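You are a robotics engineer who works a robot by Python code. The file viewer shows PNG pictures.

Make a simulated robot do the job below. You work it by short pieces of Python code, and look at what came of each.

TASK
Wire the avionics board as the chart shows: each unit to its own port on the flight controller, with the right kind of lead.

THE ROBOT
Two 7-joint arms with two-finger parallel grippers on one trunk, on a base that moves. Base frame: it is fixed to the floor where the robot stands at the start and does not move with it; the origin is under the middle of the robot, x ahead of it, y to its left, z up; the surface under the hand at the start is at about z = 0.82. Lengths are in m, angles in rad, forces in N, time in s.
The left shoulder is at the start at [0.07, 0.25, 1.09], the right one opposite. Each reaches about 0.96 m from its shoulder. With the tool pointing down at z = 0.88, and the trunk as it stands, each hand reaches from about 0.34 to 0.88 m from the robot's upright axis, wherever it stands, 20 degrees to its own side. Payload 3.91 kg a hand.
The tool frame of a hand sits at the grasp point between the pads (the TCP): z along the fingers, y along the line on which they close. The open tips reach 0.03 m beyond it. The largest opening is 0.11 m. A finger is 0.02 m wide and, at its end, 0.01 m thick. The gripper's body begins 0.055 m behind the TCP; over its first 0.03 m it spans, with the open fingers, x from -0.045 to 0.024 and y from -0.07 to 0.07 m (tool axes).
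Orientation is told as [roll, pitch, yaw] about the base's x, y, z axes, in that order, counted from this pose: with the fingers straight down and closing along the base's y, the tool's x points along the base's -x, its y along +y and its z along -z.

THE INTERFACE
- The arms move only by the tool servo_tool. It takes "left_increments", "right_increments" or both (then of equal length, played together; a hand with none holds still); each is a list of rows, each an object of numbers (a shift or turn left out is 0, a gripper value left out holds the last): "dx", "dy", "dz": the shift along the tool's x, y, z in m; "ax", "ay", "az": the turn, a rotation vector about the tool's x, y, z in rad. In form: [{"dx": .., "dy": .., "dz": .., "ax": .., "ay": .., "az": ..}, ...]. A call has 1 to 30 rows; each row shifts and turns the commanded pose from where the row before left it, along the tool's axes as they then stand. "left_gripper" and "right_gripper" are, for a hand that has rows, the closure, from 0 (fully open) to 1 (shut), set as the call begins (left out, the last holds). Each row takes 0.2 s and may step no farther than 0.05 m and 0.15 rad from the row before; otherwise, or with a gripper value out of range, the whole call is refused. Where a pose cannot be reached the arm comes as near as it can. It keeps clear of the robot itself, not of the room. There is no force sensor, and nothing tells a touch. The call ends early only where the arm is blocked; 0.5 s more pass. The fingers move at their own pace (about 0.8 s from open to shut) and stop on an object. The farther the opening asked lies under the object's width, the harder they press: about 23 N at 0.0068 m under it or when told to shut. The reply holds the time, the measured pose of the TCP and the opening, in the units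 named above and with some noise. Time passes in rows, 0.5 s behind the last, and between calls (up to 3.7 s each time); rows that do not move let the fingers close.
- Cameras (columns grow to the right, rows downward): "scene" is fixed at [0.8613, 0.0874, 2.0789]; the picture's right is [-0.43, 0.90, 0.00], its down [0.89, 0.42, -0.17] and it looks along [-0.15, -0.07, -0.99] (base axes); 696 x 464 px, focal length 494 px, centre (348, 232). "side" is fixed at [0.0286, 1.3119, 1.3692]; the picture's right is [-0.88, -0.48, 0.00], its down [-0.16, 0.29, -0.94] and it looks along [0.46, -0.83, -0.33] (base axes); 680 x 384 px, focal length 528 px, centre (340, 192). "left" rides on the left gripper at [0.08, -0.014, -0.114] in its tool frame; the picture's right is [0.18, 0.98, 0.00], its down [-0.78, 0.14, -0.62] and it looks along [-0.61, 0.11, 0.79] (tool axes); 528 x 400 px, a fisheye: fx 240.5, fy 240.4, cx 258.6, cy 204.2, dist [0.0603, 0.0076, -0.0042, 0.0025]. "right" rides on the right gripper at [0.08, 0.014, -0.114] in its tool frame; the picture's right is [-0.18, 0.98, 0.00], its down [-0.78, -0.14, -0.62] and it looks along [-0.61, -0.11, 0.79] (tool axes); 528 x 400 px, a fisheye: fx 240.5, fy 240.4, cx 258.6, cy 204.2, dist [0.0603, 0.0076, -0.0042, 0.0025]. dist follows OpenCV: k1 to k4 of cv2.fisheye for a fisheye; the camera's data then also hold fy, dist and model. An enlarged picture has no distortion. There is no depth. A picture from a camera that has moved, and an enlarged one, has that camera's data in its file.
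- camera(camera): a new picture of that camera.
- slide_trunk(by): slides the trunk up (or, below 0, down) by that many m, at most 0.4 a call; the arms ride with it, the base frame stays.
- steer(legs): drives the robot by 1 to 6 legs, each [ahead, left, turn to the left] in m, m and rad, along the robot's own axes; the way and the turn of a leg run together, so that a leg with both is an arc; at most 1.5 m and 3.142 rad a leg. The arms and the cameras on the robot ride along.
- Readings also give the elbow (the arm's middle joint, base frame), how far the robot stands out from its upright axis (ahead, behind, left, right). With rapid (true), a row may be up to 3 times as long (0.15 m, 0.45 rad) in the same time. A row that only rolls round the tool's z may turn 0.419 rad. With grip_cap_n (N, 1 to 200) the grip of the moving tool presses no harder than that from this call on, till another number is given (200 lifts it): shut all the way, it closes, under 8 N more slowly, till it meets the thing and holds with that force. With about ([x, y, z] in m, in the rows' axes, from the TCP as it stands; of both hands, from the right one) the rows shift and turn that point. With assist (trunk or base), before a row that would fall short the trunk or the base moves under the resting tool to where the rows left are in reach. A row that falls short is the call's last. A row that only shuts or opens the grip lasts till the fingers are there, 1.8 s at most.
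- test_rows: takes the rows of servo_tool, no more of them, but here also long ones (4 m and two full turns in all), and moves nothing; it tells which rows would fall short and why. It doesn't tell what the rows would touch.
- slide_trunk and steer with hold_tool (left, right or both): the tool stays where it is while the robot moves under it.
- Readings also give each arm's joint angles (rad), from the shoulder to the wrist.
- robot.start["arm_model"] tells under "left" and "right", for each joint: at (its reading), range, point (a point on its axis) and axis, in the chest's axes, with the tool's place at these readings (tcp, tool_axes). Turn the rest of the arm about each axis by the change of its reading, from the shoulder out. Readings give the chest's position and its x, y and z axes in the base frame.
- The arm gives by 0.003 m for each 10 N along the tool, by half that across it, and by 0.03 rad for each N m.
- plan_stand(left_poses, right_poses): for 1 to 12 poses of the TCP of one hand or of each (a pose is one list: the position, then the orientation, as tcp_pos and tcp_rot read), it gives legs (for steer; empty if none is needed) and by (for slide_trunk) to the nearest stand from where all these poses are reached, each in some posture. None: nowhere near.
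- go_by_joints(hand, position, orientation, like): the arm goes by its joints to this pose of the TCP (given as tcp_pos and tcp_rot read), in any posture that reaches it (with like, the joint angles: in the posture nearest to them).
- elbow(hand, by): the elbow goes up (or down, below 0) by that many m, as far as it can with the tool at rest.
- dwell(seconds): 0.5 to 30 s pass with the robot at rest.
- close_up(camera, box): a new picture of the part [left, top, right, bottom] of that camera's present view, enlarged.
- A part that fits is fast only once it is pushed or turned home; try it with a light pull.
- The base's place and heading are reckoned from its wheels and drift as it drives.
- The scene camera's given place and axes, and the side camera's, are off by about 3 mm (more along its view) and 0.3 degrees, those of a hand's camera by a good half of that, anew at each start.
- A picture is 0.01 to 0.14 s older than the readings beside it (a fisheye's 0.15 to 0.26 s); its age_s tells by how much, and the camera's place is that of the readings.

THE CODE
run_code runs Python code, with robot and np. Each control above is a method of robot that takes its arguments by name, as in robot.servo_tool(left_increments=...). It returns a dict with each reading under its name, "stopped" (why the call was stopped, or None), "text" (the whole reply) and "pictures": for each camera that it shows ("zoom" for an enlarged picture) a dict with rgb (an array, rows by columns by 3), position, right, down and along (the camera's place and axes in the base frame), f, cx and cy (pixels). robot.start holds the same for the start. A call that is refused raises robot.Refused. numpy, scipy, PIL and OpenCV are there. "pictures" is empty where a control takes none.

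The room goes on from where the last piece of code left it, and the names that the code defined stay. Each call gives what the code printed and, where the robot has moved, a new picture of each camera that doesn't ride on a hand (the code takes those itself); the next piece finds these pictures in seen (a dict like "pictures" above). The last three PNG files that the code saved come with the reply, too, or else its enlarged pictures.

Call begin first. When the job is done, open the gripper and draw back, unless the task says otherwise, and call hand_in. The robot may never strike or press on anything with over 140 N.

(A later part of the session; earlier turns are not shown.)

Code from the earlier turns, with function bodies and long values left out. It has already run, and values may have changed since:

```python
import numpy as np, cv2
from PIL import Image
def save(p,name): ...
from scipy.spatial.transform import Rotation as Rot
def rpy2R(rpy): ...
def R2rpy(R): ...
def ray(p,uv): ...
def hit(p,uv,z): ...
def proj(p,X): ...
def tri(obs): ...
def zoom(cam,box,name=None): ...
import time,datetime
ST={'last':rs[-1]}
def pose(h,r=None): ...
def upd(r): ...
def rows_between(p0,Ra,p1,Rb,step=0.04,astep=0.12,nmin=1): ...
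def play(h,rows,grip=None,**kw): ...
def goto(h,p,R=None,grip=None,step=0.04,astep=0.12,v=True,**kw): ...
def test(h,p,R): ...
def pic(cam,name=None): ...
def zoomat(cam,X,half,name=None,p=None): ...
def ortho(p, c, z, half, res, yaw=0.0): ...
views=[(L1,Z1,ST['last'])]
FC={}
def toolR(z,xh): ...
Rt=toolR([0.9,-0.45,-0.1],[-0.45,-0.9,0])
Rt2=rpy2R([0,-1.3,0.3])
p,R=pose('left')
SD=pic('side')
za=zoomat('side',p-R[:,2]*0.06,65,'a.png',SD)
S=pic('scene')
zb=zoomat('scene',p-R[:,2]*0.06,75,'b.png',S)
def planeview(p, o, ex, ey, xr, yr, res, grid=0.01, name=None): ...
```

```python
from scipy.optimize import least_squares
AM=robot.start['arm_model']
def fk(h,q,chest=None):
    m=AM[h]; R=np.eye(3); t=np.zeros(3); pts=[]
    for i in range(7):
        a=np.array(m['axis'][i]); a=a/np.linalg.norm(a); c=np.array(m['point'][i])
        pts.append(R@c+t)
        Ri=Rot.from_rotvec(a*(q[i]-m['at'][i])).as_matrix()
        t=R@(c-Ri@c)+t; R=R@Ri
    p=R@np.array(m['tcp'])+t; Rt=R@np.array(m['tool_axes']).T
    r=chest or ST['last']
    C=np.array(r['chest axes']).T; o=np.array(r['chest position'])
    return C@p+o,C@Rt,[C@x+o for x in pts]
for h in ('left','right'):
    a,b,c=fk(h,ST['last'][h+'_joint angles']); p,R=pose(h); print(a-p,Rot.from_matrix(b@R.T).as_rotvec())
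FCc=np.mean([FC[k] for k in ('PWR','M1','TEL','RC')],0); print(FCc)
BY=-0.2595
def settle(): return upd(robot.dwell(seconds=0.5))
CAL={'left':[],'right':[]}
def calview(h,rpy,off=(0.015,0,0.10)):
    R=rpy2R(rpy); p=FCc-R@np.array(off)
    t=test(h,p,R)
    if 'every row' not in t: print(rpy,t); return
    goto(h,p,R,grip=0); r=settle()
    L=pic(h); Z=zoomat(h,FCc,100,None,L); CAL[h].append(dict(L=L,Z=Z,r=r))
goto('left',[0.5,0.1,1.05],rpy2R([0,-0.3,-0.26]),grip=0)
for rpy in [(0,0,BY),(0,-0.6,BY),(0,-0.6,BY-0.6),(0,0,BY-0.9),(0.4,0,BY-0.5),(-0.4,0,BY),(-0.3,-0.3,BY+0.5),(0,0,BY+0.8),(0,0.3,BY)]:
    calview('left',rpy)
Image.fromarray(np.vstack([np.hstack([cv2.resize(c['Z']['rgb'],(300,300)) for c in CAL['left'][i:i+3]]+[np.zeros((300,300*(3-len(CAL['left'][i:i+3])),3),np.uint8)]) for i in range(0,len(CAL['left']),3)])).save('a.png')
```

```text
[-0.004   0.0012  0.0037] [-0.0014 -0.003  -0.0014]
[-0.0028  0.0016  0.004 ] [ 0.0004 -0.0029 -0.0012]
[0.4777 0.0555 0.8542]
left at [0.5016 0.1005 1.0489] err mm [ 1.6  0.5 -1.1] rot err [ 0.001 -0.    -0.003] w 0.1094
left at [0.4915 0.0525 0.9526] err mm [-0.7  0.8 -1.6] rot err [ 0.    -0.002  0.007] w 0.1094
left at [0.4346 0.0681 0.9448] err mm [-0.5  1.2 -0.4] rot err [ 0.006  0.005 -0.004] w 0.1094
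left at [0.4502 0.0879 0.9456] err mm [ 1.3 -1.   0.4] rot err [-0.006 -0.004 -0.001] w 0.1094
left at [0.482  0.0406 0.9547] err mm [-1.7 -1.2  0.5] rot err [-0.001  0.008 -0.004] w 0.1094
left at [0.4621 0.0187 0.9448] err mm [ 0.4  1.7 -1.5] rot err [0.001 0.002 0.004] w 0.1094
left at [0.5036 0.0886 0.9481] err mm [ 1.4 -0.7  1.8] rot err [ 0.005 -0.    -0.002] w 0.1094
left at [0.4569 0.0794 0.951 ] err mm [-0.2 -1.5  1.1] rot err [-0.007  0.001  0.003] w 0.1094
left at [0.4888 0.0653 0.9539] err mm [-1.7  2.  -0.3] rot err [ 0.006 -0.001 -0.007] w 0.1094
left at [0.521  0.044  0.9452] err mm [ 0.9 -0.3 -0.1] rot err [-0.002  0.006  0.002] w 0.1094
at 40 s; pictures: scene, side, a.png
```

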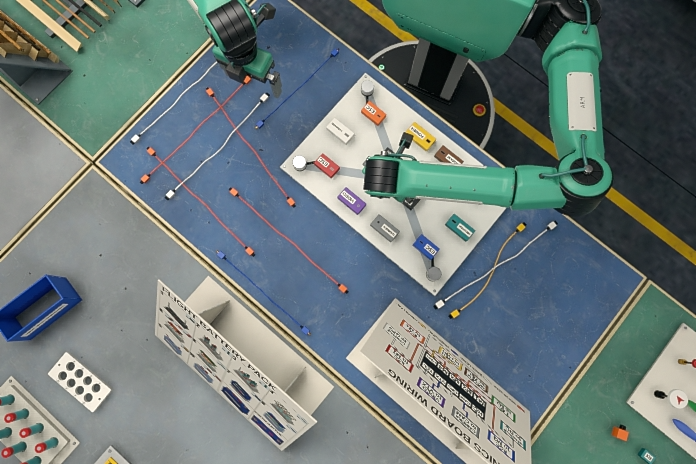

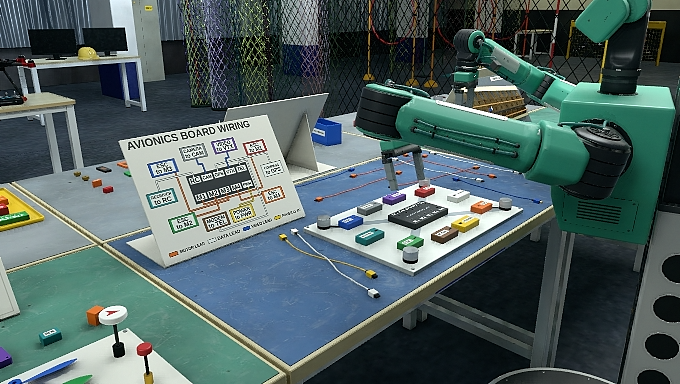

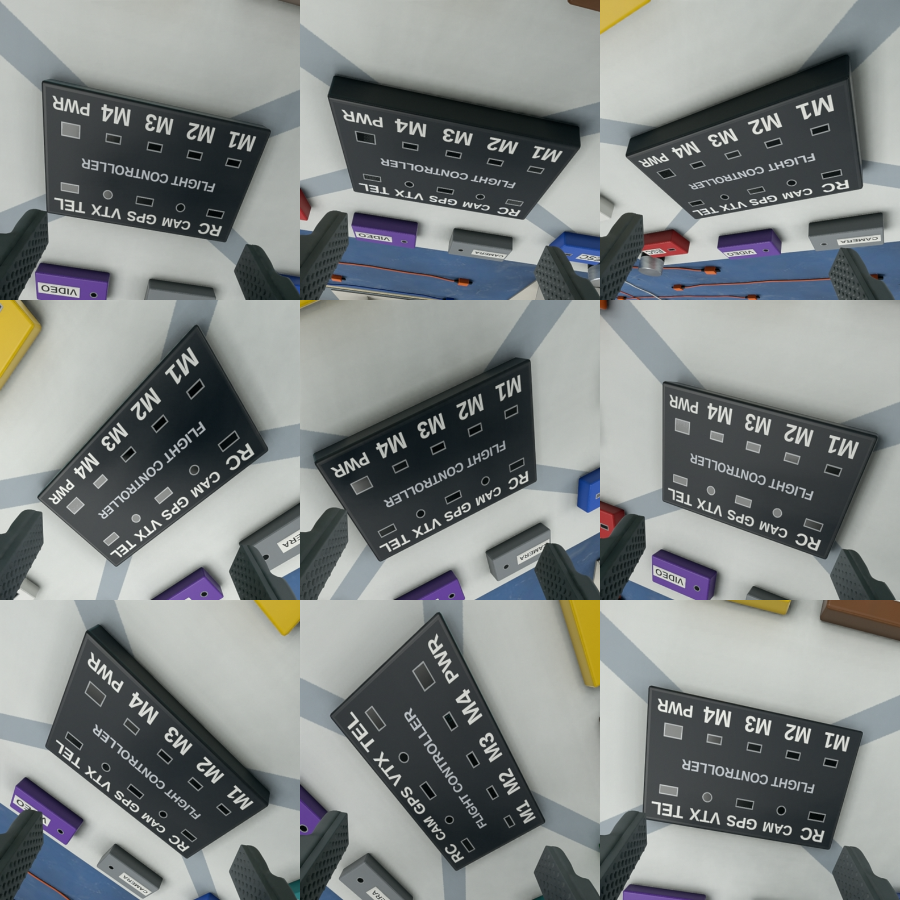

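```python
def sheet(imgs,name,n=3,sz=300):
    ims=[cv2.resize(i,(sz,int(sz*imgs[0].shape[0]/imgs[0].shape[1])),interpolation=cv2.INTER_AREA) for i in imgs]
    while len(ims)%n: ims.append(np.zeros_like(ims[0]))
    Image.fromarray(np.vstack([np.hstack(ims[i:i+n]) for i in range(0,len(ims),n)])).save(name)
goto('left',[0.5,0.1,1.05],rpy2R([0,-0.2,-0.1]))
goto('left',[0.48,0.42,1.10],rpy2R([0,-0.3,0]))
goto('right',[0.47,0.03,1.05],rpy2R([0,-0.2,BY]))
for rpy in [(0,0,BY),(0,-0.6,BY),(0,-0.6,BY+0.6),(0,0,BY+0.9),(-0.4,0,BY+0.5),(0.4,0,BY),(0.3,-0.3,BY-0.5),(0,0,BY-0.7),(0,0.25,BY)]:
    calview('right',rpy)
sheet([c['Z']['rgb'] for c in CAL['right']],'a.png')
goto('right',[0.47,0.0,1.05],rpy2R([0,-0.2,BY]))
```

```text
left at [0.5012 0.1002 1.0486] err mm [ 1.2  0.2 -1.4] rot err [-0.004 -0.003 -0.003] w 0.1094
left at [0.4788 0.4195 1.0995] err mm [-1.2 -0.5 -0.5] rot err [-0.001 -0.001  0.001] w 0.1094
right at [0.4683 0.0301 1.0532] err mm [-1.7  0.1  3.2] rot err [-0.004 -0.001  0.003] w 0.1097
right at [0.4943 0.0529 0.9508] err mm [ 2.1  1.2 -3.4] rot err [ 0.005  0.004 -0.003] w 0.1097
right at [0.4343 0.0674 0.947 ] err mm [-0.8  0.5  1.8] rot err [-0.004 -0.004 -0.003] w 0.1097
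right at [0.4354 0.0405 0.9437] err mm [-0.7 -0.3 -1.5] rot err [-0.005  0.     0.002] w 0.1097
right at [0.489  0.0635 0.9556] err mm [-0.7 -1.   1.4] rot err [0.011 0.011 0.003] w 0.1097
right at [0.4826 0.0965 0.9465] err mm [-0.4 -0.4  0.2] rot err [-0.004 -0.011 -0.003] w 0.1097
right at [0.4828 0.0139 0.9453] err mm [ 0.6 -0.2 -1. ] rot err [-0.005  0.004 -0.005] w 0.1097
right at [0.4477 0.0448 0.951 ] err mm [0.4 1.1 1.1] rot err [ 0.011 -0.006  0.   ] w 0.1097
right at [0.4867 0.0421 0.9538] err mm [ 0.4 -1.2 -0.4] rot err [-0.007  0.01  -0.004] w 0.1097
right at [0.5156 0.0453 0.9467] err mm [-0.  -0.2 -0.7] rot err [ 0.011 -0.001  0.002] w 0.1097
right at [0.4707 0.0032 1.0492] err mm [ 0.7  3.2 -0.8] rot err [-0.001 -0.003  0.002] w 0.1097
at 66 s; pictures: scene, side, a.png
```

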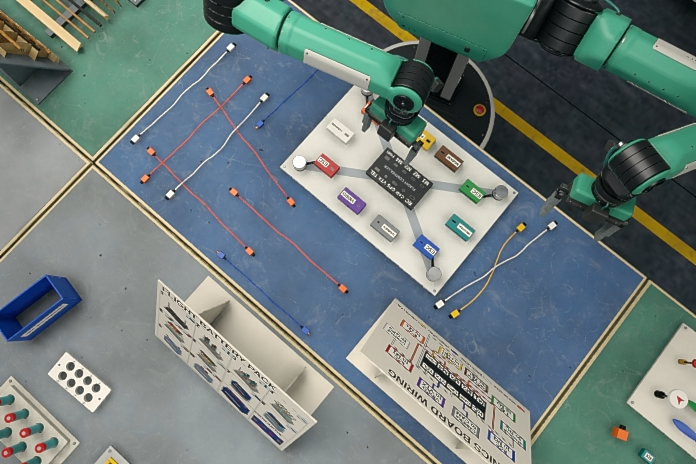

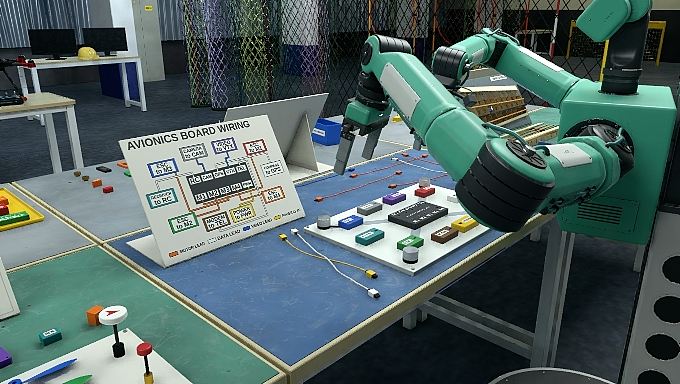

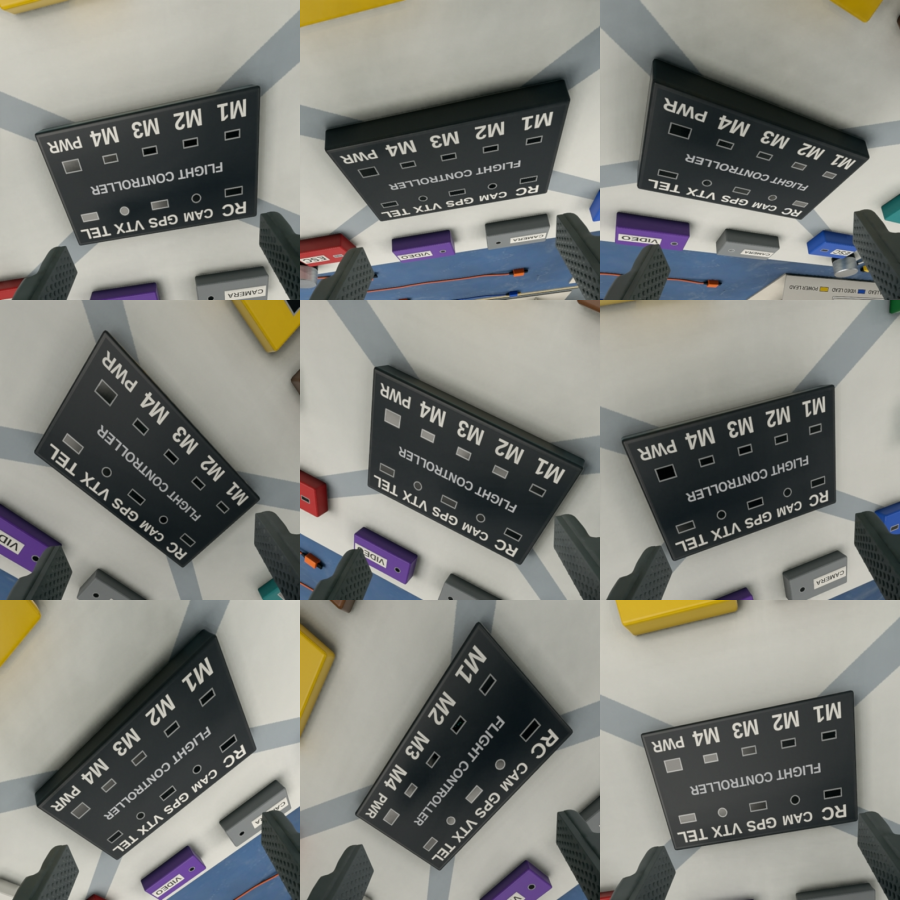

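```python
def gray(i): return cv2.cvtColor(i,cv2.COLOR_RGB2GRAY).astype(np.float32)
def subpix(m):
    _,mx,_,(x,y)=cv2.minMaxLoc(m); dx=dy=0
    if 0<x<m.shape[1]-1: dx=0.5*(m[y,x-1]-m[y,x+1])/(m[y,x-1]-2*m[y,x]+m[y,x+1])
    if 0<y<m.shape[0]-1: dy=0.5*(m[y-1,x]-m[y+1,x])/(m[y-1,x]-2*m[y,x]+m[y+1,x])
    return x+dx,y+dy,mx
RES=0.0002
ref,refback=ortho(CAL['left'][0]['Z'],FCc,0.8542,(0.056,0.088),RES,BY)
Image.fromarray(ref).save('a.png')
# patch centres (row,col)
def rc(u,v): return int((0.056-u)/RES),int((0.088-v)/RES)
cent=[rc(u,v) for u in (0.034,-0.034) for v in (-0.058,-0.029,0,0.029,0.058)]+[rc(0,v) for v in (-0.03,0,0.03)]
def match(Z,hw=(35,60),sr=35):
    img,back=ortho(Z,FCc,0.8542,(0.056,0.088),RES,BY); g=gray(img); g0=gray(ref); out={}
    for k,(r,c) in enumerate(cent):
        t=g0[r-hw[0]:r+hw[0]+1,c-hw[1]:c+hw[1]+1]
        s=g[r-hw[0]-sr:r+hw[0]+sr+1,c-hw[1]-sr:c+hw[1]+sr+1]
        x,y,mx=subpix(cv2.matchTemplate(s,t,cv2.TM_CCOEFF_NORMED))
        if mx>0.8: out[k]=proj(Z,back(c+x-sr,r+y-sr))
    return out
for h in CAL:
    for c in CAL[h]: c['m']=match(c['Z'])
    print([len(c['m']) for c in CAL[h]])
P0=np.array([refback(c,r) for r,c in cent])
def camR(p): return np.stack([p['right'],p['down'],p['along']],1)
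def adj(p,x):
    # x: shift (3) and turn (3) in the camera's own axes
    Rc=camR(p); q=dict(p); q['position']=np.array(p['position'])+Rc@x[:3]
    Rn=Rc@Rot.from_rotvec(x[3:6]).as_matrix(); q['right'],q['down'],q['along']=Rn.T
    return q
def resid(x,detail=False):
    P=x[12:].reshape(-1,3); out=[]
    for j,h in enumerate(('left','right')):
        for c in CAL[h]:
            q=adj(c['Z'],x[6*j:6*j+6]); ks=list(c['m'])
            e=proj(q,P[ks])-np.array([c['m'][k] for k in ks]); out.append(e.ravel())
            if detail: print(h,np.round(e.mean(0),2),np.round(e.std(0),2))
    return np.concatenate(out)
x0=np.r_[np.zeros(12),P0.ravel()]
print('before',np.sqrt(np.mean(resid(x0)**2)))
s=least_squares(resid,x0,x_scale=0.001); print('after',np.sqrt(np.mean(s.fun**2))); resid(s.x,True)
print(s.x[:12].reshape(2,6)); print(s.x[12:].reshape(-1,3)-P0)
```

```text
[13, 13, 13, 13, 13, 13, 13, 13, 13]
[13, 13, 13, 13, 13, 13, 13, 13, 13]
before 3.4946408825742967
after 1.1851004484552197
left [-0.37 -1.23] [0.3  0.16]
left [ 0.72 -1.68] [0.33 0.32]
left [1.69 0.89] [0.19 0.46]
left [-0.7  -0.45] [0.14 0.26]
left [0.6 0.9] [0.53 0.56]
left [2.33 2.22] [0.21 0.42]
left [-1.43 -1.65] [0.53 0.44]
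left [-1.16  0.33] [0.35 0.11]
left [-1.62  0.65] [0.16 0.1 ]
right [-0.29 -1.64] [0.27 0.39]
right [-0.54  1.08] [0.23 0.14]
right [0.51 0.35] [0.28 0.26]
right [0.94 0.63] [0.06 0.13]
right [-1.03 -0.65] [0.26 0.13]
right [1.64 0.5 ] [0.15 0.07]
right [-0.45 -0.25] [0.04 0.22]
right [-2.02  0.82] [0.21 0.21]
right [ 1.23 -0.82] [0.1  0.19]
[[ 0.0025  0.0144 -0.0426 -0.0033 -0.0128  0.0094]
 [-0.0001  0.0166 -0.0482  0.0009 -0.0056  0.0097]]
[[ 0.0031 -0.0141 -0.0047]
 [ 0.0051 -0.0082 -0.0046]
 [ 0.0072 -0.0022 -0.0045]
 [ 0.0092  0.0037 -0.0044]
 [ 0.0112  0.0095 -0.0042]
 [-0.0108 -0.0092 -0.0048]
 [-0.0087 -0.0033 -0.0047]
 [-0.0066  0.0026 -0.0047]
 [-0.0045  0.0085 -0.0046]
 [-0.0025  0.0143 -0.0045]
 [-0.0019 -0.006  -0.0047]
 [ 0.0002  0.0002 -0.0046]
 [ 0.0024  0.0063 -0.0045]]
at 66 s; pictures: a.png
```

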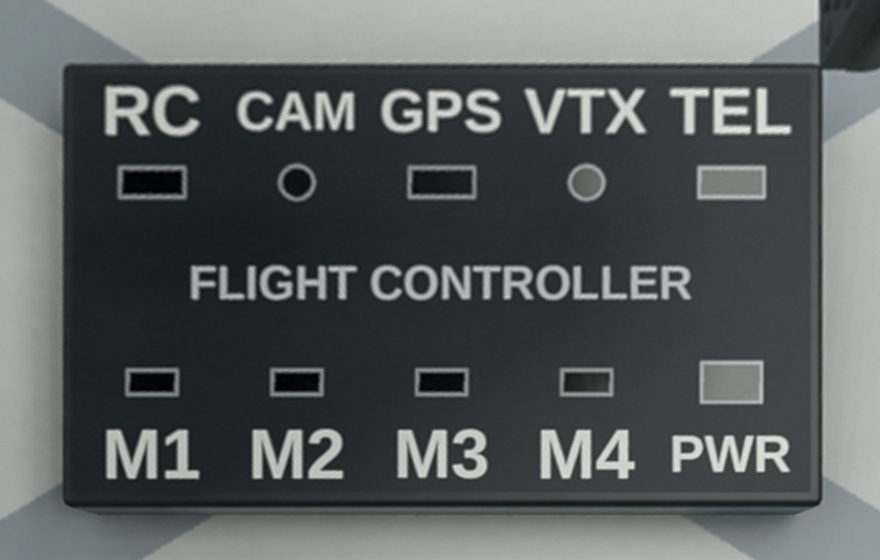

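```python
if len(CAL['left'])==9:
    for L,Z,r in views:
        c=dict(L=L,Z=Z,r=r); c['m']=match(Z); CAL['left'].append(c)
def resid2(x):
    return np.r_[resid(x)/(1.5*np.sqrt(13)),x[:12]/np.tile([0.0018]*3+[0.003]*3,2)]
def resid3(x,detail=False):
    # per-view mean error has sigma ~1.5 px, the rest ~0.3 px
    P=x[12:].reshape(-1,3); out=[]
    for j,h in enumerate(('left','right')):
        for c in CAL[h]:
            q=adj(c['Z'],x[6*j:6*j+6]); ks=list(c['m'])
            e=proj(q,P[ks])-np.array([c['m'][k] for k in ks]); out+= [e.mean(0)/1.5,(e-e.mean(0)).ravel()/0.8]
            if detail: print(h,np.round(e.mean(0),2),np.round(e.std(0),2))
    return np.r_[np.concatenate(out),x[:12]/np.tile([0.0018]*3+[0.003]*3,2)]
s=least_squares(resid3,x0,x_scale=0.001); resid3(s.x,True)
print(s.x[:12].reshape(2,6)); print((s.x[12:].reshape(-1,3)-P0)*1000)
HE={'left':s.x[:6].copy(),'right':s.x[6:12].copy()}; PF=s.x[12:].reshape(-1,3).copy()
for h in CAL:
    for c in CAL[h][:2]:
        p,R=pose(h,c['r']); q=adj(c['Z'],HE[h]); print(h,R.T@(np.array(c['Z']['position'])-p),R.T@(q['position']-p))
```

```text
left [-0.25 -0.7 ] [0.38 0.29]
left [ 0.99 -1.48] [0.31 0.32]
left [2.88 0.67] [0.3  0.21]
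left [ 0.36 -0.18] [0.24 0.22]
left [0.71 1.64] [0.73 0.8 ]
left [3.   1.46] [0.28 0.28]
left [-0.54 -0.87] [0.29 0.32]
left [-1.26  0.62] [0.24 0.12]
left [-1.14  0.53] [0.05 0.13]
left [-4.18 -1.7 ] [0.55 0.33]
left [-1.46  2.53] [0.03 0.15]
left [ 0.34 -3.89] [0.1  0.25]
left [0.87 0.46] [0.34 0.17]
right [-1.08 -1.86] [0.48 0.56]
right [-0.43  0.82] [0.06 0.15]
right [1.44 0.99] [0.17 0.11]
right [1.31 0.84] [0.21 0.34]
right [-0.69 -1.18] [0.23 0.12]
right [2.16 0.22] [0.26 0.15]
right [-1.36 -0.32] [0.14 0.18]
right [-2.23  1.04] [0.21 0.16]
right [ 0.75 -1.21] [0.1 0.2]
[[ 0.0008 -0.0018  0.0018 -0.0018 -0.0024  0.001 ]
 [-0.001  -0.0001 -0.0032  0.0022  0.     -0.0004]]
[[ 0.0476  0.1502 -3.5187]
 [ 0.1272  0.1585 -3.5416]
 [ 0.1999  0.1502 -3.5587]
 [ 0.2985  0.1896 -3.5599]
 [ 0.3523  0.141  -3.5878]
 [ 0.0688  0.3261 -3.5914]
 [ 0.175   0.2973 -3.5916]
 [ 0.2387  0.2974 -3.6213]
 [ 0.3287  0.2855 -3.6415]
 [ 0.4052  0.286  -3.6696]
 [ 0.1414  0.2088 -3.5666]
 [ 0.2168  0.2432 -3.5855]
 [ 0.306   0.2393 -3.6044]]
left [ 0.0805 -0.0139 -0.1145] [ 0.0809 -0.0132 -0.112 ]
left [ 0.0782 -0.0147 -0.1135] [ 0.0786 -0.014  -0.111 ]
right [ 0.0784  0.0149 -0.1129] [ 0.0806  0.0143 -0.1154]
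right [ 0.0783  0.0152 -0.1118] [ 0.0805  0.0145 -0.1143]
at 66 s; pictures: none, as the robot has not moved
```

```python
for h in CAL:
    for c in CAL[h]:
        p,R=pose(h,c['r']); Z=c['Z']; a,b,_=fk(h,c['r'][h+'_joint angles'],c['r'])
        Rn=R.T@camR(Z); 
        if c is CAL[h][0]: Rn0=Rn; Rb0=b.T@camR(Z)
        print(h,np.round(1000*R.T@(np.array(Z['position'])-p),1),np.round(1000*Rot.from_matrix(Rn0.T@Rn).as_rotvec(),1),'|fk',np.round(1000*b.T@(np.array(Z['position'])-a),1),np.round(1000*Rot.from_matrix(Rb0.T@b.T@camR(Z)).as_rotvec(),1),c['r']['robot x, y, heading'],c['r']['chest position'],c['r']['chest axes'][2])
```

```text
left [  80.5  -13.9 -114.5] [0. 0. 0.] |fk [  75.   -12.9 -113. ] [ 0. -0. -0.] [-0.0014, -0.0039, -0.002] [0.0028, -0.0016, 1.0886] [0.0037, -0.0009, 1.0]
left [  78.2  -14.7 -113.5] [ 1.5  2.1 -2.3] |fk [  76.8  -14.9 -110. ] [-1.1  2.1 -0.3] [-0.0014, -0.0039, -0.002] [0.0044, -0.0004, 1.0913] [0.0034, -0.0008, 1.0]
left [  80.   -14.8 -114.5] [ 3.5 -1.1 -1.5] |fk [  78.9  -13.6 -111.2] [ 0.7 -2.1 -2.2] [-0.0014, -0.0039, -0.002] [0.0043, 0.0, 1.0912] [0.0033, -0.0005, 1.0]
left [  80.7  -13.5 -113.9] [ 1.4  4.1 -3.7] |fk [  77.6  -10.8 -112.7] [-0.9 -0.8 -3.4] [-0.0014, -0.0039, -0.002] [0.004, -0.0008, 1.0881] [0.0037, -0.0011, 1.0]
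left [  80.5  -13.8 -115.8] [ 1.3  3.9 -0.8] |fk [  76.8  -11.9 -113.2] [-0.4 -1.4  0.5] [-0.0014, -0.0039, -0.002] [0.0029, -0.002, 1.0887] [0.0036, -0.0013, 1.0]
left [  79.7  -15.4 -114.5] [ 1.4  2.3 -3.3] |fk [  76.1  -15.7 -112.4] [1.  1.5 0.4] [-0.0014, -0.0039, -0.002] [0.0047, 0.0003, 1.0906] [0.0036, -0.0006, 1.0]
left [  80.1  -12.8 -113.7] [ 1.3 -0.3 -2.4] |fk [  76.2  -14.1 -110. ] [-0.3  3.8  0.1] [-0.0014, -0.0039, -0.002] [0.0043, -0.001, 1.089] [0.0034, -0.0007, 1.0]
left [  80.   -13.8 -113.8] [ 2.7  1.1 -0.2] |fk [  76.7  -16.3 -111.3] [-0.7  1.9  1.1] [-0.0014, -0.0039, -0.002] [0.0047, -0.0016, 1.0896] [0.0037, -0.0009, 1.0]
left [  79.7  -13.6 -114.3] [ 2.8  1.4 -1.2] |fk [  76.1  -13.8 -112.7] [3.  0.2 1.2] [-0.0014, -0.0039, -0.002] [0.005, -0.0018, 1.0901] [0.0039, -0.0011, 1.0]
left [  78.6  -12.  -114.1] [2.2 3.  1.3] |fk [  74.4  -12.9 -112.8] [0.4 1.9 2.5] [-0.0014, -0.0039, -0.002] [0.0035, -0.001, 1.0865] [0.0037, -0.001, 1.0]
left [  81.3  -14.2 -114. ] [ 0.4  1.7 -3.1] |fk [  75.8  -13.1 -113.2] [ 1.5 -0.5 -0.2] [-0.0014, -0.0039, -0.002] [0.0038, -0.0013, 1.0865] [0.004, -0.0012, 1.0]
left [  77.3  -13.6 -114.6] [-0.2  0.7 -1.1] |fk [  73.8  -13.5 -114.3] [-1.5 -0.1  2.4] [-0.0014, -0.0039, -0.002] [0.0035, -0.0008, 1.086] [0.0037, -0.0007, 1.0]
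left [  79.3  -12.9 -113.6] [ 2.7  1.3 -3.1] |fk [  74.4  -13.9 -112.3] [ 1.3  0.1 -0.2] [-0.0014, -0.0039, -0.002] [0.0033, -0.0008, 1.0922] [0.0038, -0.0013, 1.0]
right [  78.4   14.9 -112.9] [ 0. -0.  0.] |fk [  73.5   14.8 -110.6] [-0.  0.  0.] [-0.0014, -0.0039, -0.002] [0.0044, 0.0023, 1.0886] [0.0035, 0.0017, 1.0]
right [  78.3   15.2 -111.8] [ 1.7 -0.5  0.4] |fk [  76.4   15.5 -109. ] [ 0.7  0.6 -0.5] [-0.0014, -0.0039, -0.002] [0.0034, 0.0017, 1.0887] [0.0031, 0.002, 1.0]
right [  76.9   13.7 -113.1] [ 4.8 -0.9  0.1] |fk [  76.3   11.1 -109.3] [ 1.9 -1.4 -0.4] [-0.0014, -0.0039, -0.002] [0.0032, 0.0028, 1.0881] [0.0031, 0.0015, 1.0]
right [  77.7   14.  -113. ] [ 1.5 -1.5  1.5] |fk [  76.4   11.  -111.5] [-0.2  0.9  3. ] [-0.0014, -0.0039, -0.002] [0.0041, 0.002, 1.0906] [0.0034, 0.0018, 1.0]
right [  77.4   14.6 -114. ] [ 4.4 -3.3  1.7] |fk [  74.5   14.7 -111.8] [ 1.6 -1.3  0.4] [-0.0014, -0.0039, -0.002] [0.0042, 0.0022, 1.0908] [0.0033, 0.0023, 1.0]
right [  78.2   15.1 -113.6] [2.4 0.9 1. ] |fk [  74.6   14.1 -111.6] [ 1.7 -2.2  2. ] [-0.0014, -0.0039, -0.002] [0.0032, 0.0015, 1.0889] [0.0033, 0.0012, 1.0]
right [  77.2   16.3 -112.1] [ 3.  -4.2  0.2] |fk [  75.4   17.1 -109.1] [ 1.1 -4.3 -2.1] [-0.0014, -0.0039, -0.002] [0.0034, 0.0017, 1.0905] [0.0031, 0.0018, 1.0]
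right [  79.6   17.3 -112.8] [ 3.2 -0.8  0.8] |fk [  75.9   19.7 -110.6] [ 2.2 -3.9 -2.2] [-0.0014, -0.0039, -0.002] [0.0037, 0.0016, 1.0905] [0.0034, 0.0017, 1.0]
right [  77.    15.7 -113.4] [ 2.  -1.3  0.4] |fk [  73.1   16.1 -112. ] [ 2.4 -2.4 -0. ] [-0.0014, -0.0039, -0.002] [0.0037, 0.001, 1.0892] [0.0035, 0.0016, 1.0]
at 66 s; pictures: none, as the robot has not moved
```

```python
def withpose(Z,p,R,h):
    q=dict(Z); q['position']=p+R@NOM[h][0]; q['right'],q['down'],q['along']=(R@NOM[h][1]).T; return q
for src in ('given','tcp','fk'):
    NOM={}
    for h in CAL:
        T=[];Q=[]
        for c in CAL[h]:
            p,R=pose(h,c['r']) if src!='fk' else fk(h,c['r'][h+'_joint angles'],c['r'])[:2]
            T.append(R.T@(np.array(c['Z']['position'])-p)); Q.append(R.T@camR(c['Z']))
        NOM[h]=(np.mean(T,0),Rot.from_matrix(np.array(Q)).mean().as_matrix())
        for c in CAL[h]:
            p,R=pose(h,c['r']) if src!='fk' else fk(h,c['r'][h+'_joint angles'],c['r'])[:2]
            c['Q']=c['Z'] if src=='given' else withpose(c['Z'],p,R,h)
    def rs(x,detail=False):
        P=x[12:].reshape(-1,3); out=[]; ms=[]
        for j,h in enumerate(('left','right')):
            for c in CAL[h]:
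                q=adj(c['Q'],x[6*j:6*j+6]); ks=list(c['m'])
                e=proj(q,P[ks])-np.array([c['m'][k] for k in ks]); out+= [e.mean(0)/1.5,(e-e.mean(0)).ravel()/0.8]; ms.append(e.mean(0))
        if detail: print(src,'rms of view means',np.sqrt(np.mean(np.square(ms))))
        return np.r_[np.concatenate(out),x[:12]/np.tile([0.002]*3+[0.003]*3,2)]
    s=least_squares(rs,x0,x_scale=0.001); rs(s.x,True); print(s.x[:12].reshape(2,6),s.x[12:].reshape(-1,3).mean(0),NOM['left'][0],NOM['right'][0])
```

```text
given rms of view means 1.5400974423556038
[[ 0.0008 -0.0018  0.0018 -0.0018 -0.0025  0.001 ]
 [-0.0011 -0.0001 -0.0032  0.0022  0.0001 -0.0004]] [0.478  0.0559 0.8506] [ 0.0797 -0.0138 -0.1142] [ 0.0779  0.0152 -0.113 ]
tcp rms of view means 1.459512359931293
[[-0.0004 -0.0023  0.0011 -0.0002  0.0008  0.0006]
 [-0.0022 -0.0002 -0.0042  0.0037  0.0019 -0.0012]] [0.4769 0.0553 0.8501] [ 0.0797 -0.0138 -0.1142] [ 0.0779  0.0152 -0.113 ]
fk rms of view means 1.5597721383827703
[[ 0.     -0.0037 -0.0007 -0.002  -0.0011  0.0033]
 [-0.0023 -0.0014 -0.006   0.0021  0.0011  0.0021]] [0.474  0.0562 0.8525] [ 0.076  -0.0136 -0.1122] [ 0.0751  0.0149 -0.1106]
at 66 s; pictures: none, as the robot has not moved
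```

```python
def cal(p,h): return adj(p,HE[h]) if h in HE else p
def look(h,X,half,name=None):
    L=pic(h); L=cal(L,h); return cal(zoomat(h,X,half,name,L),h)
goto('right',[0.47,-0.36,1.0],rpy2R([0,0.1,BY]))
Vw=[]
for p,rp in [([0.50,-0.38,0.90],[0,0.3,BY]),([0.44,-0.37,0.90],[0,-0.5,BY])]:
    goto('right',p,rpy2R(rp)); settle()
    Vw.append([look('right',[0.4266,-0.368,0.825],34),look('right',[0.502,-0.347,0.825],34)])
save(Vw[0][0],'a.png'); save(Vw[1][0],'b.png')
sheet([Vw[0][1]['rgb'],Vw[1][1]['rgb']],'c.png',2,528)
```

```text
right at [ 0.4685 -0.3625  1.0032] err mm [-1.5 -2.5  3.2] rot err [-0.003 -0.    -0.004] w 0.1097
right at [ 0.4994 -0.3789  0.8963] err mm [-0.6  1.1 -3.7] rot err [-0.002  0.006  0.001] w 0.1097
right at [ 0.4427 -0.3709  0.9014] err mm [ 2.7 -0.9  1.4] rot err [0.005 0.003 0.001] w 0.1097
at 73 s; pictures: scene, side, a.png, b.png, c.png
```

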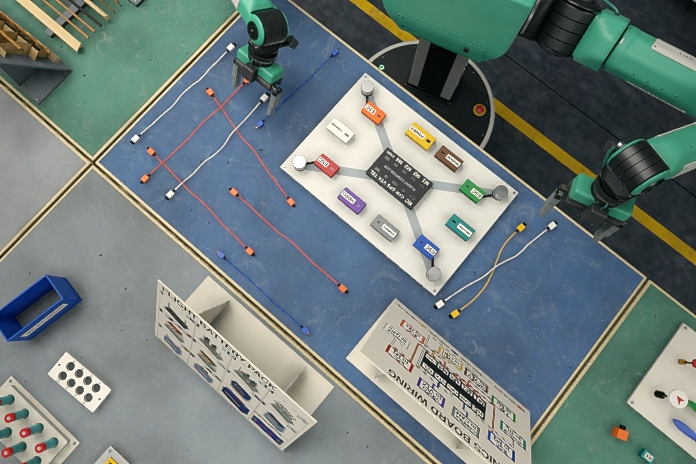

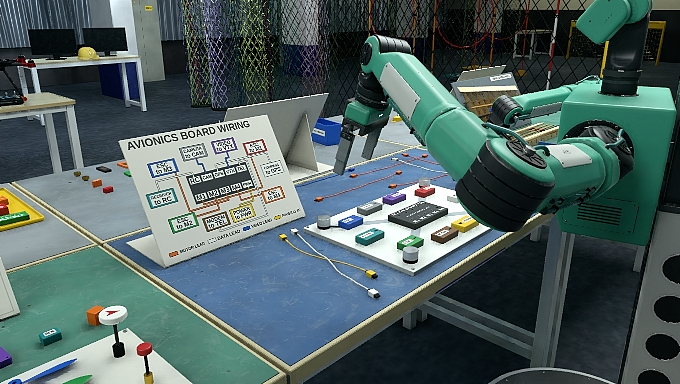

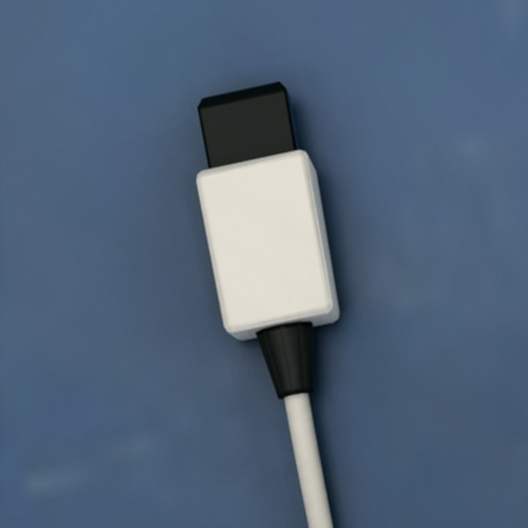

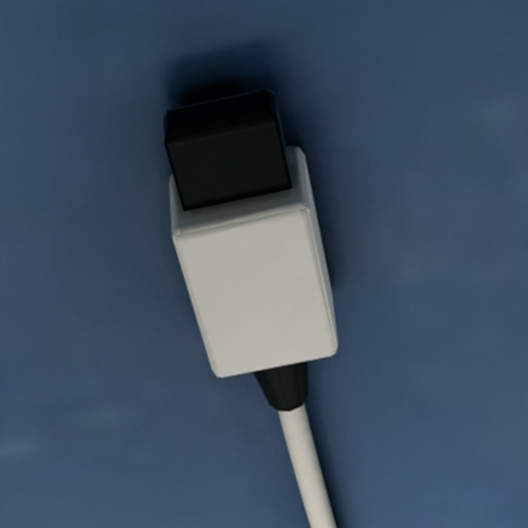

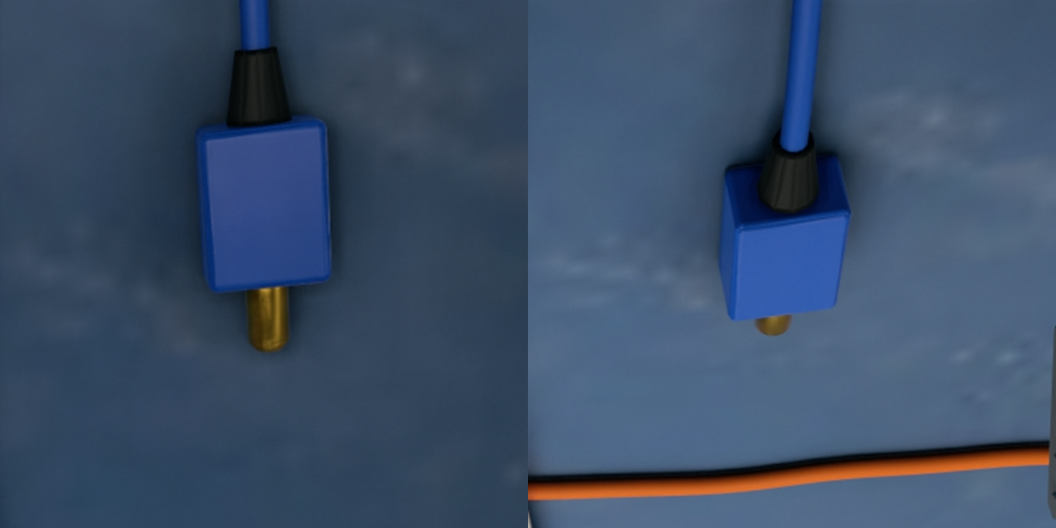

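```python
A,B=Vw[0][0],Vw[1][0]
cw={'fl':((197,171),(172,233)),'fr':((306,148),(308,204)),'rr':((333,310),(339,354)),'rl':((224,332),(217,379)),'nl':((198,105),(165,143)),'nr':((285,87),(279,119)),'boot':((296,395),(289,408))}
W={}
for k,(a,b) in cw.items():
    W[k],e=tri([(A,a),(B,b)]); print(k,W[k],e)
d=lambda a,b:np.linalg.norm(W[a]-W[b])*1000
print('W',d('fl','fr'),d('rl','rr'),'L',d('fl','rl'),d('fr','rr'),'nose w',d('nl','nr'),'nose',(W['nl']+W['nr']-W['fl']-W['fr'])*500)
# height: bottom front-right corner lies under fr
for z in np.arange(0.010,0.016,0.001): print(z,proj(B,W['fr']-[0,0,z]))
A,B=Vw[0][1],Vw[1][1]
cb={'rl':((198,129),(734-528,224)),'rr':((326,117),(851-528,209)),'fr':((332,281),(838-528,307)),'fl':((209,293),(730-528,321))}
for k,(a,b) in cb.items():
    W[k],e=tri([(A,a),(B,b)]); print(k,W[k],e)
print('W',d('fl','fr'),d('rl','rr'),'L',d('fl','rl'),d('fr','rr'))
for z in np.arange(0.010,0.016,0.001): print(z,proj(B,W['rl']-[0,0,z])+[528,0])
print(hit(A,(266,351),W['fl'][2]-0.006)-(W['fl']+W['fr'])/2, hit(A,(247,320),W['fl'][2]-0.006)-hit(A,(289,318),W['fl'][2]-0.006))
```

```text
fl [ 0.4125 -0.3711  0.831 ] [array([-5.5,  0.7]), array([ 6.5, -2. ])]
fr [ 0.416  -0.3581  0.8309] [array([-5.1,  0.9]), array([ 6.3, -1.9])]
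rr [ 0.4329 -0.3626  0.831 ] [array([-4.8,  0.9]), array([ 5.5, -1.6])]
rl [ 0.4295 -0.3757  0.8311] [array([-3.2,  0.4]), array([ 3.5, -1.1])]
nl [ 0.4059 -0.3679  0.8286] [array([-4.8,  0.6]), array([ 6. , -1.9])]
nr [ 0.4088 -0.3576  0.8286] [array([-4.1,  0.7]), array([ 5.1, -1.6])]
boot [ 0.4392 -0.3712  0.8281] [array([-5.7,  0.9]), array([ 6.3, -1.8])]
W 13.406651920941439 13.58855775365543 L 17.550897585173594 17.49440941195888 nose w 10.739508300538164 nose [-6.9074  1.8346 -2.3818]
0.01 [306.5747 133.8285]
0.011 [305.8292 127.206 ]
0.011999999999999999 [305.0878 120.6201]
0.012999999999999998 [304.3506 114.0706]
0.013999999999999997 [303.6174 107.5571]
0.014999999999999996 [302.8882 101.0794]
rl [ 0.483  -0.3477  0.8305] [array([-7. ,  1.6]), array([ 6.6, -1.3])]
rr [ 0.4875 -0.3347  0.8305] [array([-8.2,  2.1]), array([ 7.9, -1.2])]
fr [ 0.5047 -0.3401  0.8305] [array([-6.5,  1.5]), array([ 5.9, -0.9])]
fl [ 0.5003 -0.3532  0.8304] [array([-5.7,  1.2]), array([ 5.1, -0.9])]
W 13.796440279302253 13.863045125711414 L 18.160984247690838 17.963159050382426
0.01 [727.7369 157.683 ]
0.011 [726.4752 151.323 ]
0.011999999999999999 [725.2185 144.9887]
0.012999999999999998 [723.9669 138.68  ]
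0.013999999999999997 [722.7204 132.3969]
0.014999999999999996 [721.4789 126.1391]
[ 0.0082 -0.0023 -0.006 ] [-0.0018 -0.0046  0.    ]
at 73 s; pictures: none, as the robot has not moved
```

```python
LIM={h:np.array(AM[h]['range']) for h in AM}
def rodr(a,t):
    K=np.array([[0,-a[2],a[1]],[a[2],0,-a[0]],[-a[1],a[0],0]]); return np.eye(3)+np.sin(t)*K+(1-np.cos(t))*K@K
_AX={h:[np.array(a)/np.linalg.norm(a) for a in AM[h]['axis']] for h in AM}; _PT={h:[np.array(a) for a in AM[h]['point']] for h in AM}
def fkj(h,q,C,o):
    m=AM[h]; R=C.copy(); t=o.copy(); pts=[];axs=[]
    for i in range(7):
        a=_AX[h][i]; c=_PT[h][i]; pts.append(R@c+t); axs.append(R@a)
        Ri=rodr(a,q[i]-m['at'][i]); t=R@(c-Ri@c)+t; R=R@Ri
    p=R@np.array(m['tcp'])+t; Rt=R@np.array(m['tool_axes']).T
    pts=np.array(pts);axs=np.array(axs)
    J=np.vstack([np.cross(axs,p-pts).T,axs.T]); return p,Rt,pts,J
def chest(): r=ST['last']; return np.array(r['chest axes']).T,np.array(r['chest position'])
def ik1(h,p,R,q0,C,o,marg=0.08,it=60):
    q=np.array(q0,float); lo,hi=LIM[h][:,0]+marg,LIM[h][:,1]-marg; q=np.clip(q,lo,hi)
    for i in range(it):
        a,b,pts,J=fkj(h,q,C,o); e=np.r_[p-a,0.3*Rot.from_matrix(R@b.T).as_rotvec()]; J=J.copy(); J[3:]*=0.3
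        if np.linalg.norm(e)<3e-4: return q,pts
        for k in range(3):
            dq=J.T@np.linalg.solve(J@J.T+1e-4*np.eye(6),e)
            bad=((q<=lo+1e-9)&(dq<0))|((q>=hi-1e-9)&(dq>0))
            if not bad.any(): break
            J[:,bad]=0
        dq*=min(1,0.5/np.abs(dq).max()); q=np.clip(q+dq,lo,hi)
    return None,None
rng=np.random.default_rng(0)
def ikall(h,p,R,n=12,C=None,o=None):
    if C is None: C,o=chest()
    out=[]
    for i in range(n):
        q0=np.array([rng.uniform(0.8,2.2),rng.uniform(0.2,1.5),rng.uniform(-1.8,-0.3),rng.uniform(0.6,2.0),rng.uniform(-2.5,2.5),rng.uniform(-1.8,1.8),rng.uniform(-2.5,2.5)])
        q,pts=ik1(h,np.array(p),R,q0,C,o)
        if q is not None and pts[3][2]>0.96:
            m=np.minimum(q-LIM[h][:,0],LIM[h][:,1]-q).min(); out.append((m,q,pts))
    return sorted(out,key=lambda x:-x[0])
TH=np.radians(55); UP=np.array([0,0,1.])
def pickR(yaw,th=None):
    th=TH if th is None else th
    n=np.array([np.cos(yaw),np.sin(yaw),0]); return toolR(np.sin(th)*n-np.cos(th)*UP,UP+0.01*n if th>0.01 else n)
t=time.time()
for h,p in [('right',(0.5,-0.35,0.845)),('right',(0.75,-0.1,0.845)),('right',(0.72,-0.5,0.845)),('right',(0.35,-0.35,0.845)),('left',(0.5,-0.35,0.845)),('left',(0.5,0.42,0.845)),('left',(0.75,-0.05,0.845)),('left',(0.72,0.3,0.845))]:
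    s=''
    for yaw in range(-180,180,30):
        o_=ikall(h,p,pickR(np.radians(yaw)),8); s+=' %d:%s'%(yaw,'%.2f'%o_[0][0] if o_ else '-')
    print(h,p,s)
print(time.time()-t)
Rins=rpy2R([0,-(np.pi/2-TH),BY])
for h in ('left','right'):
    for p in [(0.48,0.05,0.88),(0.36,0.05,0.88),(0.6,0.05,0.88),(0.34,-0.08,0.88),(0.6,0.2,0.88)]:
        o_=ikall(h,p,Rins,10); print(h,p,(round(o_[0][0],2),np.round(o_[0][1],2),o_[0][2][3]) if o_ else None)
```

```text
right (0.5, -0.35, 0.845)  -180:0.10 -150:0.11 -120:0.09 -90:0.13 -60:0.19 -30:0.14 0:0.13 30:0.27 60:0.50 90:0.75 120:0.53 150:0.22
right (0.75, -0.1, 0.845)  -180:- -150:- -120:- -90:0.13 -60:0.17 -30:0.56 0:0.88 30:0.45 60:1.04 90:0.89 120:0.14 150:-
right (0.72, -0.5, 0.845)  -180:- -150:- -120:0.30 -90:0.29 -60:0.47 -30:0.88 0:0.74 30:1.17 60:0.27 90:- 120:- 150:-
right (0.35, -0.35, 0.845)  -180:0.23 -150:0.19 -120:0.10 -90:0.11 -60:- -30:- 0:- 30:- 60:0.18 90:0.37 120:0.51 150:0.34
left (0.5, -0.35, 0.845)  -180:- -150:- -120:0.13 -90:0.14 -60:0.20 -30:- 0:- 30:- 60:- 90:- 120:- 150:-
left (0.5, 0.42, 0.845)  -180:0.10 -150:0.13 -120:0.38 -90:0.77 -60:0.62 -30:0.38 0:0.21 30:0.17 60:0.11 90:0.17 120:0.13 150:0.10
left (0.75, -0.05, 0.845)  -180:- -150:- -120:- -90:0.62 -60:0.51 -30:0.51 0:0.55 30:- 60:- 90:- 120:- 150:-
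left (0.72, 0.3, 0.845)  -180:- -150:- -120:0.16 -90:0.59 -60:0.59 -30:0.75 0:0.22 30:0.54 60:0.38 90:0.21 120:0.08 150:-
14.193763494491577
left (0.48, 0.05, 0.88) (np.float64(0.22), array([ 1.29,  0.55, -1.47,  2.29, -2.38,  1.6 , -1.74]), array([0.4072, 0.4447, 0.9942]))
left (0.36, 0.05, 0.88) None
left (0.6, 0.05, 0.88) (np.float64(0.55), array([ 1.29,  0.53, -1.39,  1.96,  0.81, -1.43,  1.14]), array([0.4115, 0.4365, 0.9933]))
left (0.34, -0.08, 0.88) (np.float64(0.21), array([ 1.6 , -0.01, -1.76,  2.31, -2.21,  1.71, -1.08]), array([0.4689, 0.2286, 1.0957]))
left (0.6, 0.2, 0.88) (np.float64(0.45), array([ 1.25,  0.9 , -1.33,  2.07,  0.91, -1.27,  0.93]), array([0.3199, 0.5536, 1.0087]))
right (0.48, 0.05, 0.88) (np.float64(0.3), array([ 1.64,  0.11, -1.78,  2.  ,  1.05, -1.7 ,  2.17]), array([ 0.468 , -0.272 ,  1.1138]))
right (0.36, 0.05, 0.88) (np.float64(0.28), array([ 1.95, -0.12, -1.94,  2.22,  1.3 , -1.54,  2.62]), array([ 0.4382, -0.1803,  1.2277]))
right (0.6, 0.05, 0.88) (np.float64(0.48), array([ 1.81,  0.08, -1.98,  1.7 , -1.97,  1.36, -1.17]), array([ 0.4593, -0.2626,  1.1771]))
right (0.34, -0.08, 0.88) None
right (0.6, 0.2, 0.88) (np.float64(0.18), array([ 1.44, -0.22, -1.56,  1.28,  0.84, -1.68,  1.73]), array([ 0.4512, -0.14  ,  1.0381]))
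at 73 s; pictures: none, as the robot has not moved
```

```python
eu=np.array([np.cos(BY),np.sin(BY),0]); ev=np.array([-np.sin(BY),np.cos(BY),0])
# unit ports from the scene close-up (board view)
S=pic('scene'); zb=zoom('scene',[270,60,530,310])
UPX={'blueESC':(388,337),'camera':(307,300),'video':(271,270),'redESC':(221,201),'compass':(249,139),'orangeESC':(308,103),'power':(401,151),'modem':(429,172),'greenESC':(473,233),'receiver':(450,300)}
off=FCc-hit(zb,(347,219),0.8505); print('scene offset',off)
UP0={k:hit(zb,uv,0.848)+[off[0],off[1],0] for k,uv in UPX.items()}
for k,v in UP0.items(): print(k,v,np.round([(v-FCc)@eu,(v-FCc)@ev],4))
C,o=chest()
for dz,dx in [(0,0),(0.15,0),(0.3,0),(0.15,-0.1),(0,-0.15)]:
    print('--',dz,dx)
    for h in ('left','right'):
        s=''
        for k,v in list(UP0.items())+[('FC',FCc)]:
            o_=ikall(h,v+[0,0,0.035]-0.02*eu,Rins,6,C,o+[dx,0,dz]); s+=' %s:%s'%(k[:5],'%.2f'%o_[0][0] if o_ else '-')
        print(h,s)
    for h,p in [('right',(0.5,-0.35,0.845)),('right',(0.75,-0.1,0.845)),('left',(0.5,0.42,0.845))]:
        s=''
        for yaw in range(-180,180,45):
            o_=ikall(h,p,pickR(np.radians(yaw)),6,C,o+[dx,0,dz]); s+=' %d:%s'%(yaw,'%.2f'%o_[0][0] if o_ else '-')
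        print(h,p,s)
```

```text
scene offset [-0.0068  0.001   0.0037]
blueESC [0.6039 0.1743 0.848 ] [0.0915 0.1471]
camera [0.6047 0.0535 0.848 ] [0.1233 0.0306]
video [ 0.5879 -0.0088  0.848 ] [ 0.123  -0.0339]
redESC [ 0.5287 -0.1137  0.848 ] [ 0.0928 -0.1505]
compass [ 0.4301 -0.1175  0.848 ] [-0.0016 -0.1795]
orangeESC [ 0.3456 -0.065   0.848 ] [-0.0968 -0.1504]
power [0.3542 0.0831 0.848 ] [-0.1264 -0.0051]
modem [0.3655 0.131  0.848 ] [-0.1278  0.0441]
greenESC [0.4202 0.2212 0.848 ] [-0.0981  0.1454]
receiver [0.5207 0.23   0.848 ] [-0.0032  0.1796]
-- 0 0
left  blueE:0.40 camer:0.50 video:0.10 redES:0.48 compa:0.40 orang:0.14 power:- modem:- green:- recei:0.15 FC:0.15
right  blueE:0.23 camer:0.31 video:0.51 redES:0.24 compa:- orang:- power:0.19 modem:0.13 green:- recei:0.08 FC:0.16
right (0.5, -0.35, 0.845)  -180:0.15 -135:0.10 -90:0.13 -45:0.16 0:0.13 45:0.38 90:0.75 135:0.14
right (0.75, -0.1, 0.845)  -180:- -135:- -90:0.16 -45:0.46 0:0.75 45:0.18 90:0.89 135:-
left (0.5, 0.42, 0.845)  -180:0.12 -135:0.21 -90:0.68 -45:0.50 0:0.21 45:0.21 90:0.14 135:0.12
-- 0.15 0
left  blueE:0.54 camer:0.63 video:0.65 redES:0.55 compa:0.40 orang:0.28 power:- modem:- green:- recei:0.30 FC:0.30
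right  blueE:0.20 camer:0.49 video:0.32 redES:0.32 compa:0.21 orang:0.15 power:0.19 modem:0.17 green:0.08 recei:0.08 FC:0.19
right (0.5, -0.35, 0.845)  -180:0.19 -135:0.20 -90:0.15 -45:0.08 0:0.38 45:0.60 90:0.96 135:0.33
right (0.75, -0.1, 0.845)  -180:- -135:- -90:- -45:0.41 0:0.81 45:0.29 90:0.66 135:-
left (0.5, 0.42, 0.845)  -180:0.12 -135:0.16 -90:0.63 -45:0.72 0:0.45 45:0.45 90:0.18 135:0.10
-- 0.3 0
left  blueE:0.82 camer:0.87 video:0.69 redES:0.52 compa:0.53 orang:0.50 power:0.38 modem:0.35 green:0.41 recei:0.60 FC:0.59
right  blueE:0.12 camer:0.36 video:0.63 redES:0.60 compa:0.48 orang:0.48 power:0.23 modem:0.22 green:0.08 recei:- FC:0.41
right (0.5, -0.35, 0.845)  -180:0.16 -135:0.28 -90:0.33 -45:0.52 0:0.76 45:0.97 90:0.92 135:0.45
right (0.75, -0.1, 0.845)  -180:- -135:- -90:- -45:0.25 0:0.66 45:0.75 90:- 135:-
left (0.5, 0.42, 0.845)  -180:0.27 -135:0.35 -90:0.79 -45:1.07 0:0.82 45:0.33 90:0.28 135:0.17
-- 0.15 -0.1
left  blueE:0.85 camer:0.84 video:0.73 redES:0.51 compa:0.54 orang:0.44 power:0.22 modem:0.20 green:0.22 recei:0.58 FC:0.54
right  blueE:0.11 camer:0.39 video:0.62 redES:0.62 compa:0.43 orang:0.22 power:0.17 modem:0.27 green:0.10 recei:- FC:0.38
right (0.5, -0.35, 0.845)  -180:0.08 -135:0.10 -90:0.29 -45:0.36 0:0.62 45:0.86 90:0.85 135:0.27
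right (0.75, -0.1, 0.845)  -180:- -135:- -90:- -45:- 0:0.61 45:0.71 90:- 135:-
left (0.5, 0.42, 0.845)  -180:0.08 -135:0.15 -90:0.78 -45:0.97 0:0.68 45:0.58 90:0.20 135:0.13
-- 0 -0.15
code20:25: RuntimeWarning: divide by zero encountered in scalar divide
  dq*=min(1,0.5/np.abs(dq).max()); q=np.clip(q+dq,lo,hi)
left  blueE:0.08 camer:0.74 video:0.58 redES:0.52 compa:0.53 orang:0.32 power:0.18 modem:0.17 green:0.29 recei:0.61 FC:0.56
right  blueE:0.11 camer:0.44 video:0.59 redES:0.66 compa:0.43 orang:0.28 power:0.14 modem:0.29 green:0.11 recei:- FC:0.48
right (0.5, -0.35, 0.845)  -180:- -135:0.08 -90:0.08 -45:0.47 0:0.54 45:0.79 90:0.68 135:0.11
right (0.75, -0.1, 0.845)  -180:- -135:- -90:- -45:- 0:0.64 45:0.58 90:- 135:-
left (0.5, 0.42, 0.845)  -180:- -135:- -90:0.15 -45:0.90 0:0.60 45:0.25 90:0.14 135:0.08
at 73 s; pictures: 172_zoom.png
```

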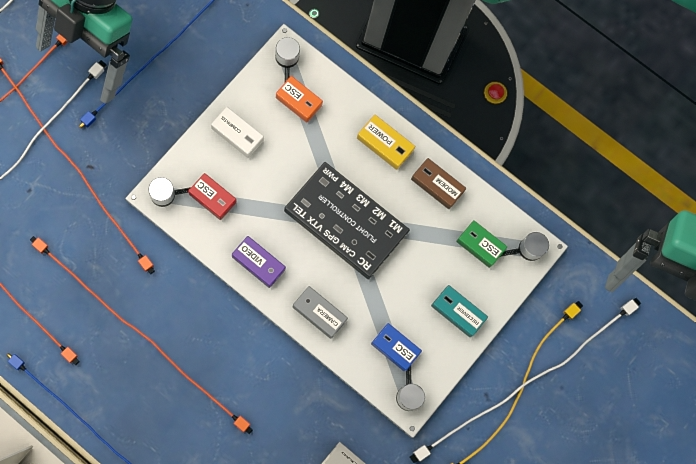

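```python
goto('right',[0.44,-0.37,0.98],rpy2R([0,-0.2,BY]))
upd(robot.slide_trunk(by=0.27)); print(ST['last']['text'])
UV={k:[] for k in UP0}
def survey(h,k):
    X=UP0[k]
    for rp in [(0,0.25,BY),(0,-0.45,BY)]:
        R=rpy2R(rp); p=X-R@np.array([0.0,0,0.085])
        t=test(h,p,R)
        if 'every row' not in t: print(k,rp,t); continue
        goto(h,p,R,v=False); settle()
        UV[k].append(look(h,X,75))
goto('right',[0.45,-0.15,1.02],rpy2R([0,0,BY]))
for k in ['orangeESC','compass','redESC','video','power']: survey('right',k)
goto('right',[0.45,-0.1,1.05],rpy2R([0,0,BY])); goto('right',[0.45,-0.38,1.08],rpy2R([0,-0.2,0]))
goto('left',[0.48,0.25,1.02],rpy2R([0,0,BY]))
for k in ['modem','greenESC','receiver','blueESC','camera']: survey('left',k)
goto('left',[0.5,0.15,1.05],rpy2R([0,0,BY])); goto('left',[0.45,0.42,1.1],rpy2R([0,-0.2,0]))
ims=[]
for k in UP0:
    for Z in UV[k]: ims.append(ortho(Z,UP0[k],0.848,(0.025,0.06),0.00025,BY)[0])
sheet(ims,'a.png',2,480)
```

```text
right at [ 0.4401 -0.371   0.9789] err mm [ 0.1 -1.  -1.1] rot err [-0.005  0.001 -0.003] w 0.1097
clock: 78.9
left_tcp_pos: [0.4806, 0.4197, 1.3686]
left_tcp_rot: [-0.001, -0.299, 0.001]
left_width: 0.1094
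left_joint angles: [2.222, 1.365, -1.74, 2.053, -1.426, 1.691, -2.449]
left_elbow: [0.1507, 0.6364, 1.4208]
right_tcp_pos: [0.441, -0.37, 1.2481]
right_tcp_rot: [-0.005, -0.2, -0.262]
right_width: 0.1097
right_joint angles: [1.929, 1.379, -1.717, 2.286, -1.573, 1.606, -1.977]
right_elbow: [0.1607, -0.6385, 1.3911]
trunk travel left (down, up): [-0.795, 0.145]
robot x, y, heading: [-0.0014, -0.0039, -0.002]
stands out: [0.506, 0.29, 0.712, 0.713]
chest position: [0.0039, 0.0004, 1.36]
chest axes: [[1.0, 0.0, -0.0027], [0.0, 1.0, -0.0001], [0.0027, 0.0001, 1.0]]
right at [ 0.4499 -0.152   1.0227] err mm [-0.1 -2.   2.7] rot err [-0.    -0.004 -0.003] w 0.1097
right at [ 0.4511 -0.0986  1.0505] err mm [1.1 1.4 0.5] rot err [ 0.003 -0.003  0.003] w 0.1097
right at [ 0.4483 -0.3816  1.0807] err mm [-1.7 -1.6  0.7] rot err [0.001 0.007 0.001] w 0.1097
left at [0.4793 0.2513 1.0208] err mm [-0.7  1.3  0.8] rot err [ 0.007 -0.002 -0.   ] w 0.1094
left at [0.4991 0.148  1.0519] err mm [-0.9 -2.   1.9] rot err [ 0.002 -0.001 -0.002] w 0.1094
left at [0.4496 0.4224 1.0978] err mm [-0.4  2.4 -2.2] rot err [-0.003  0.001 -0.003] w 0.1094
at 139 s; pictures: scene, side, a.png
```

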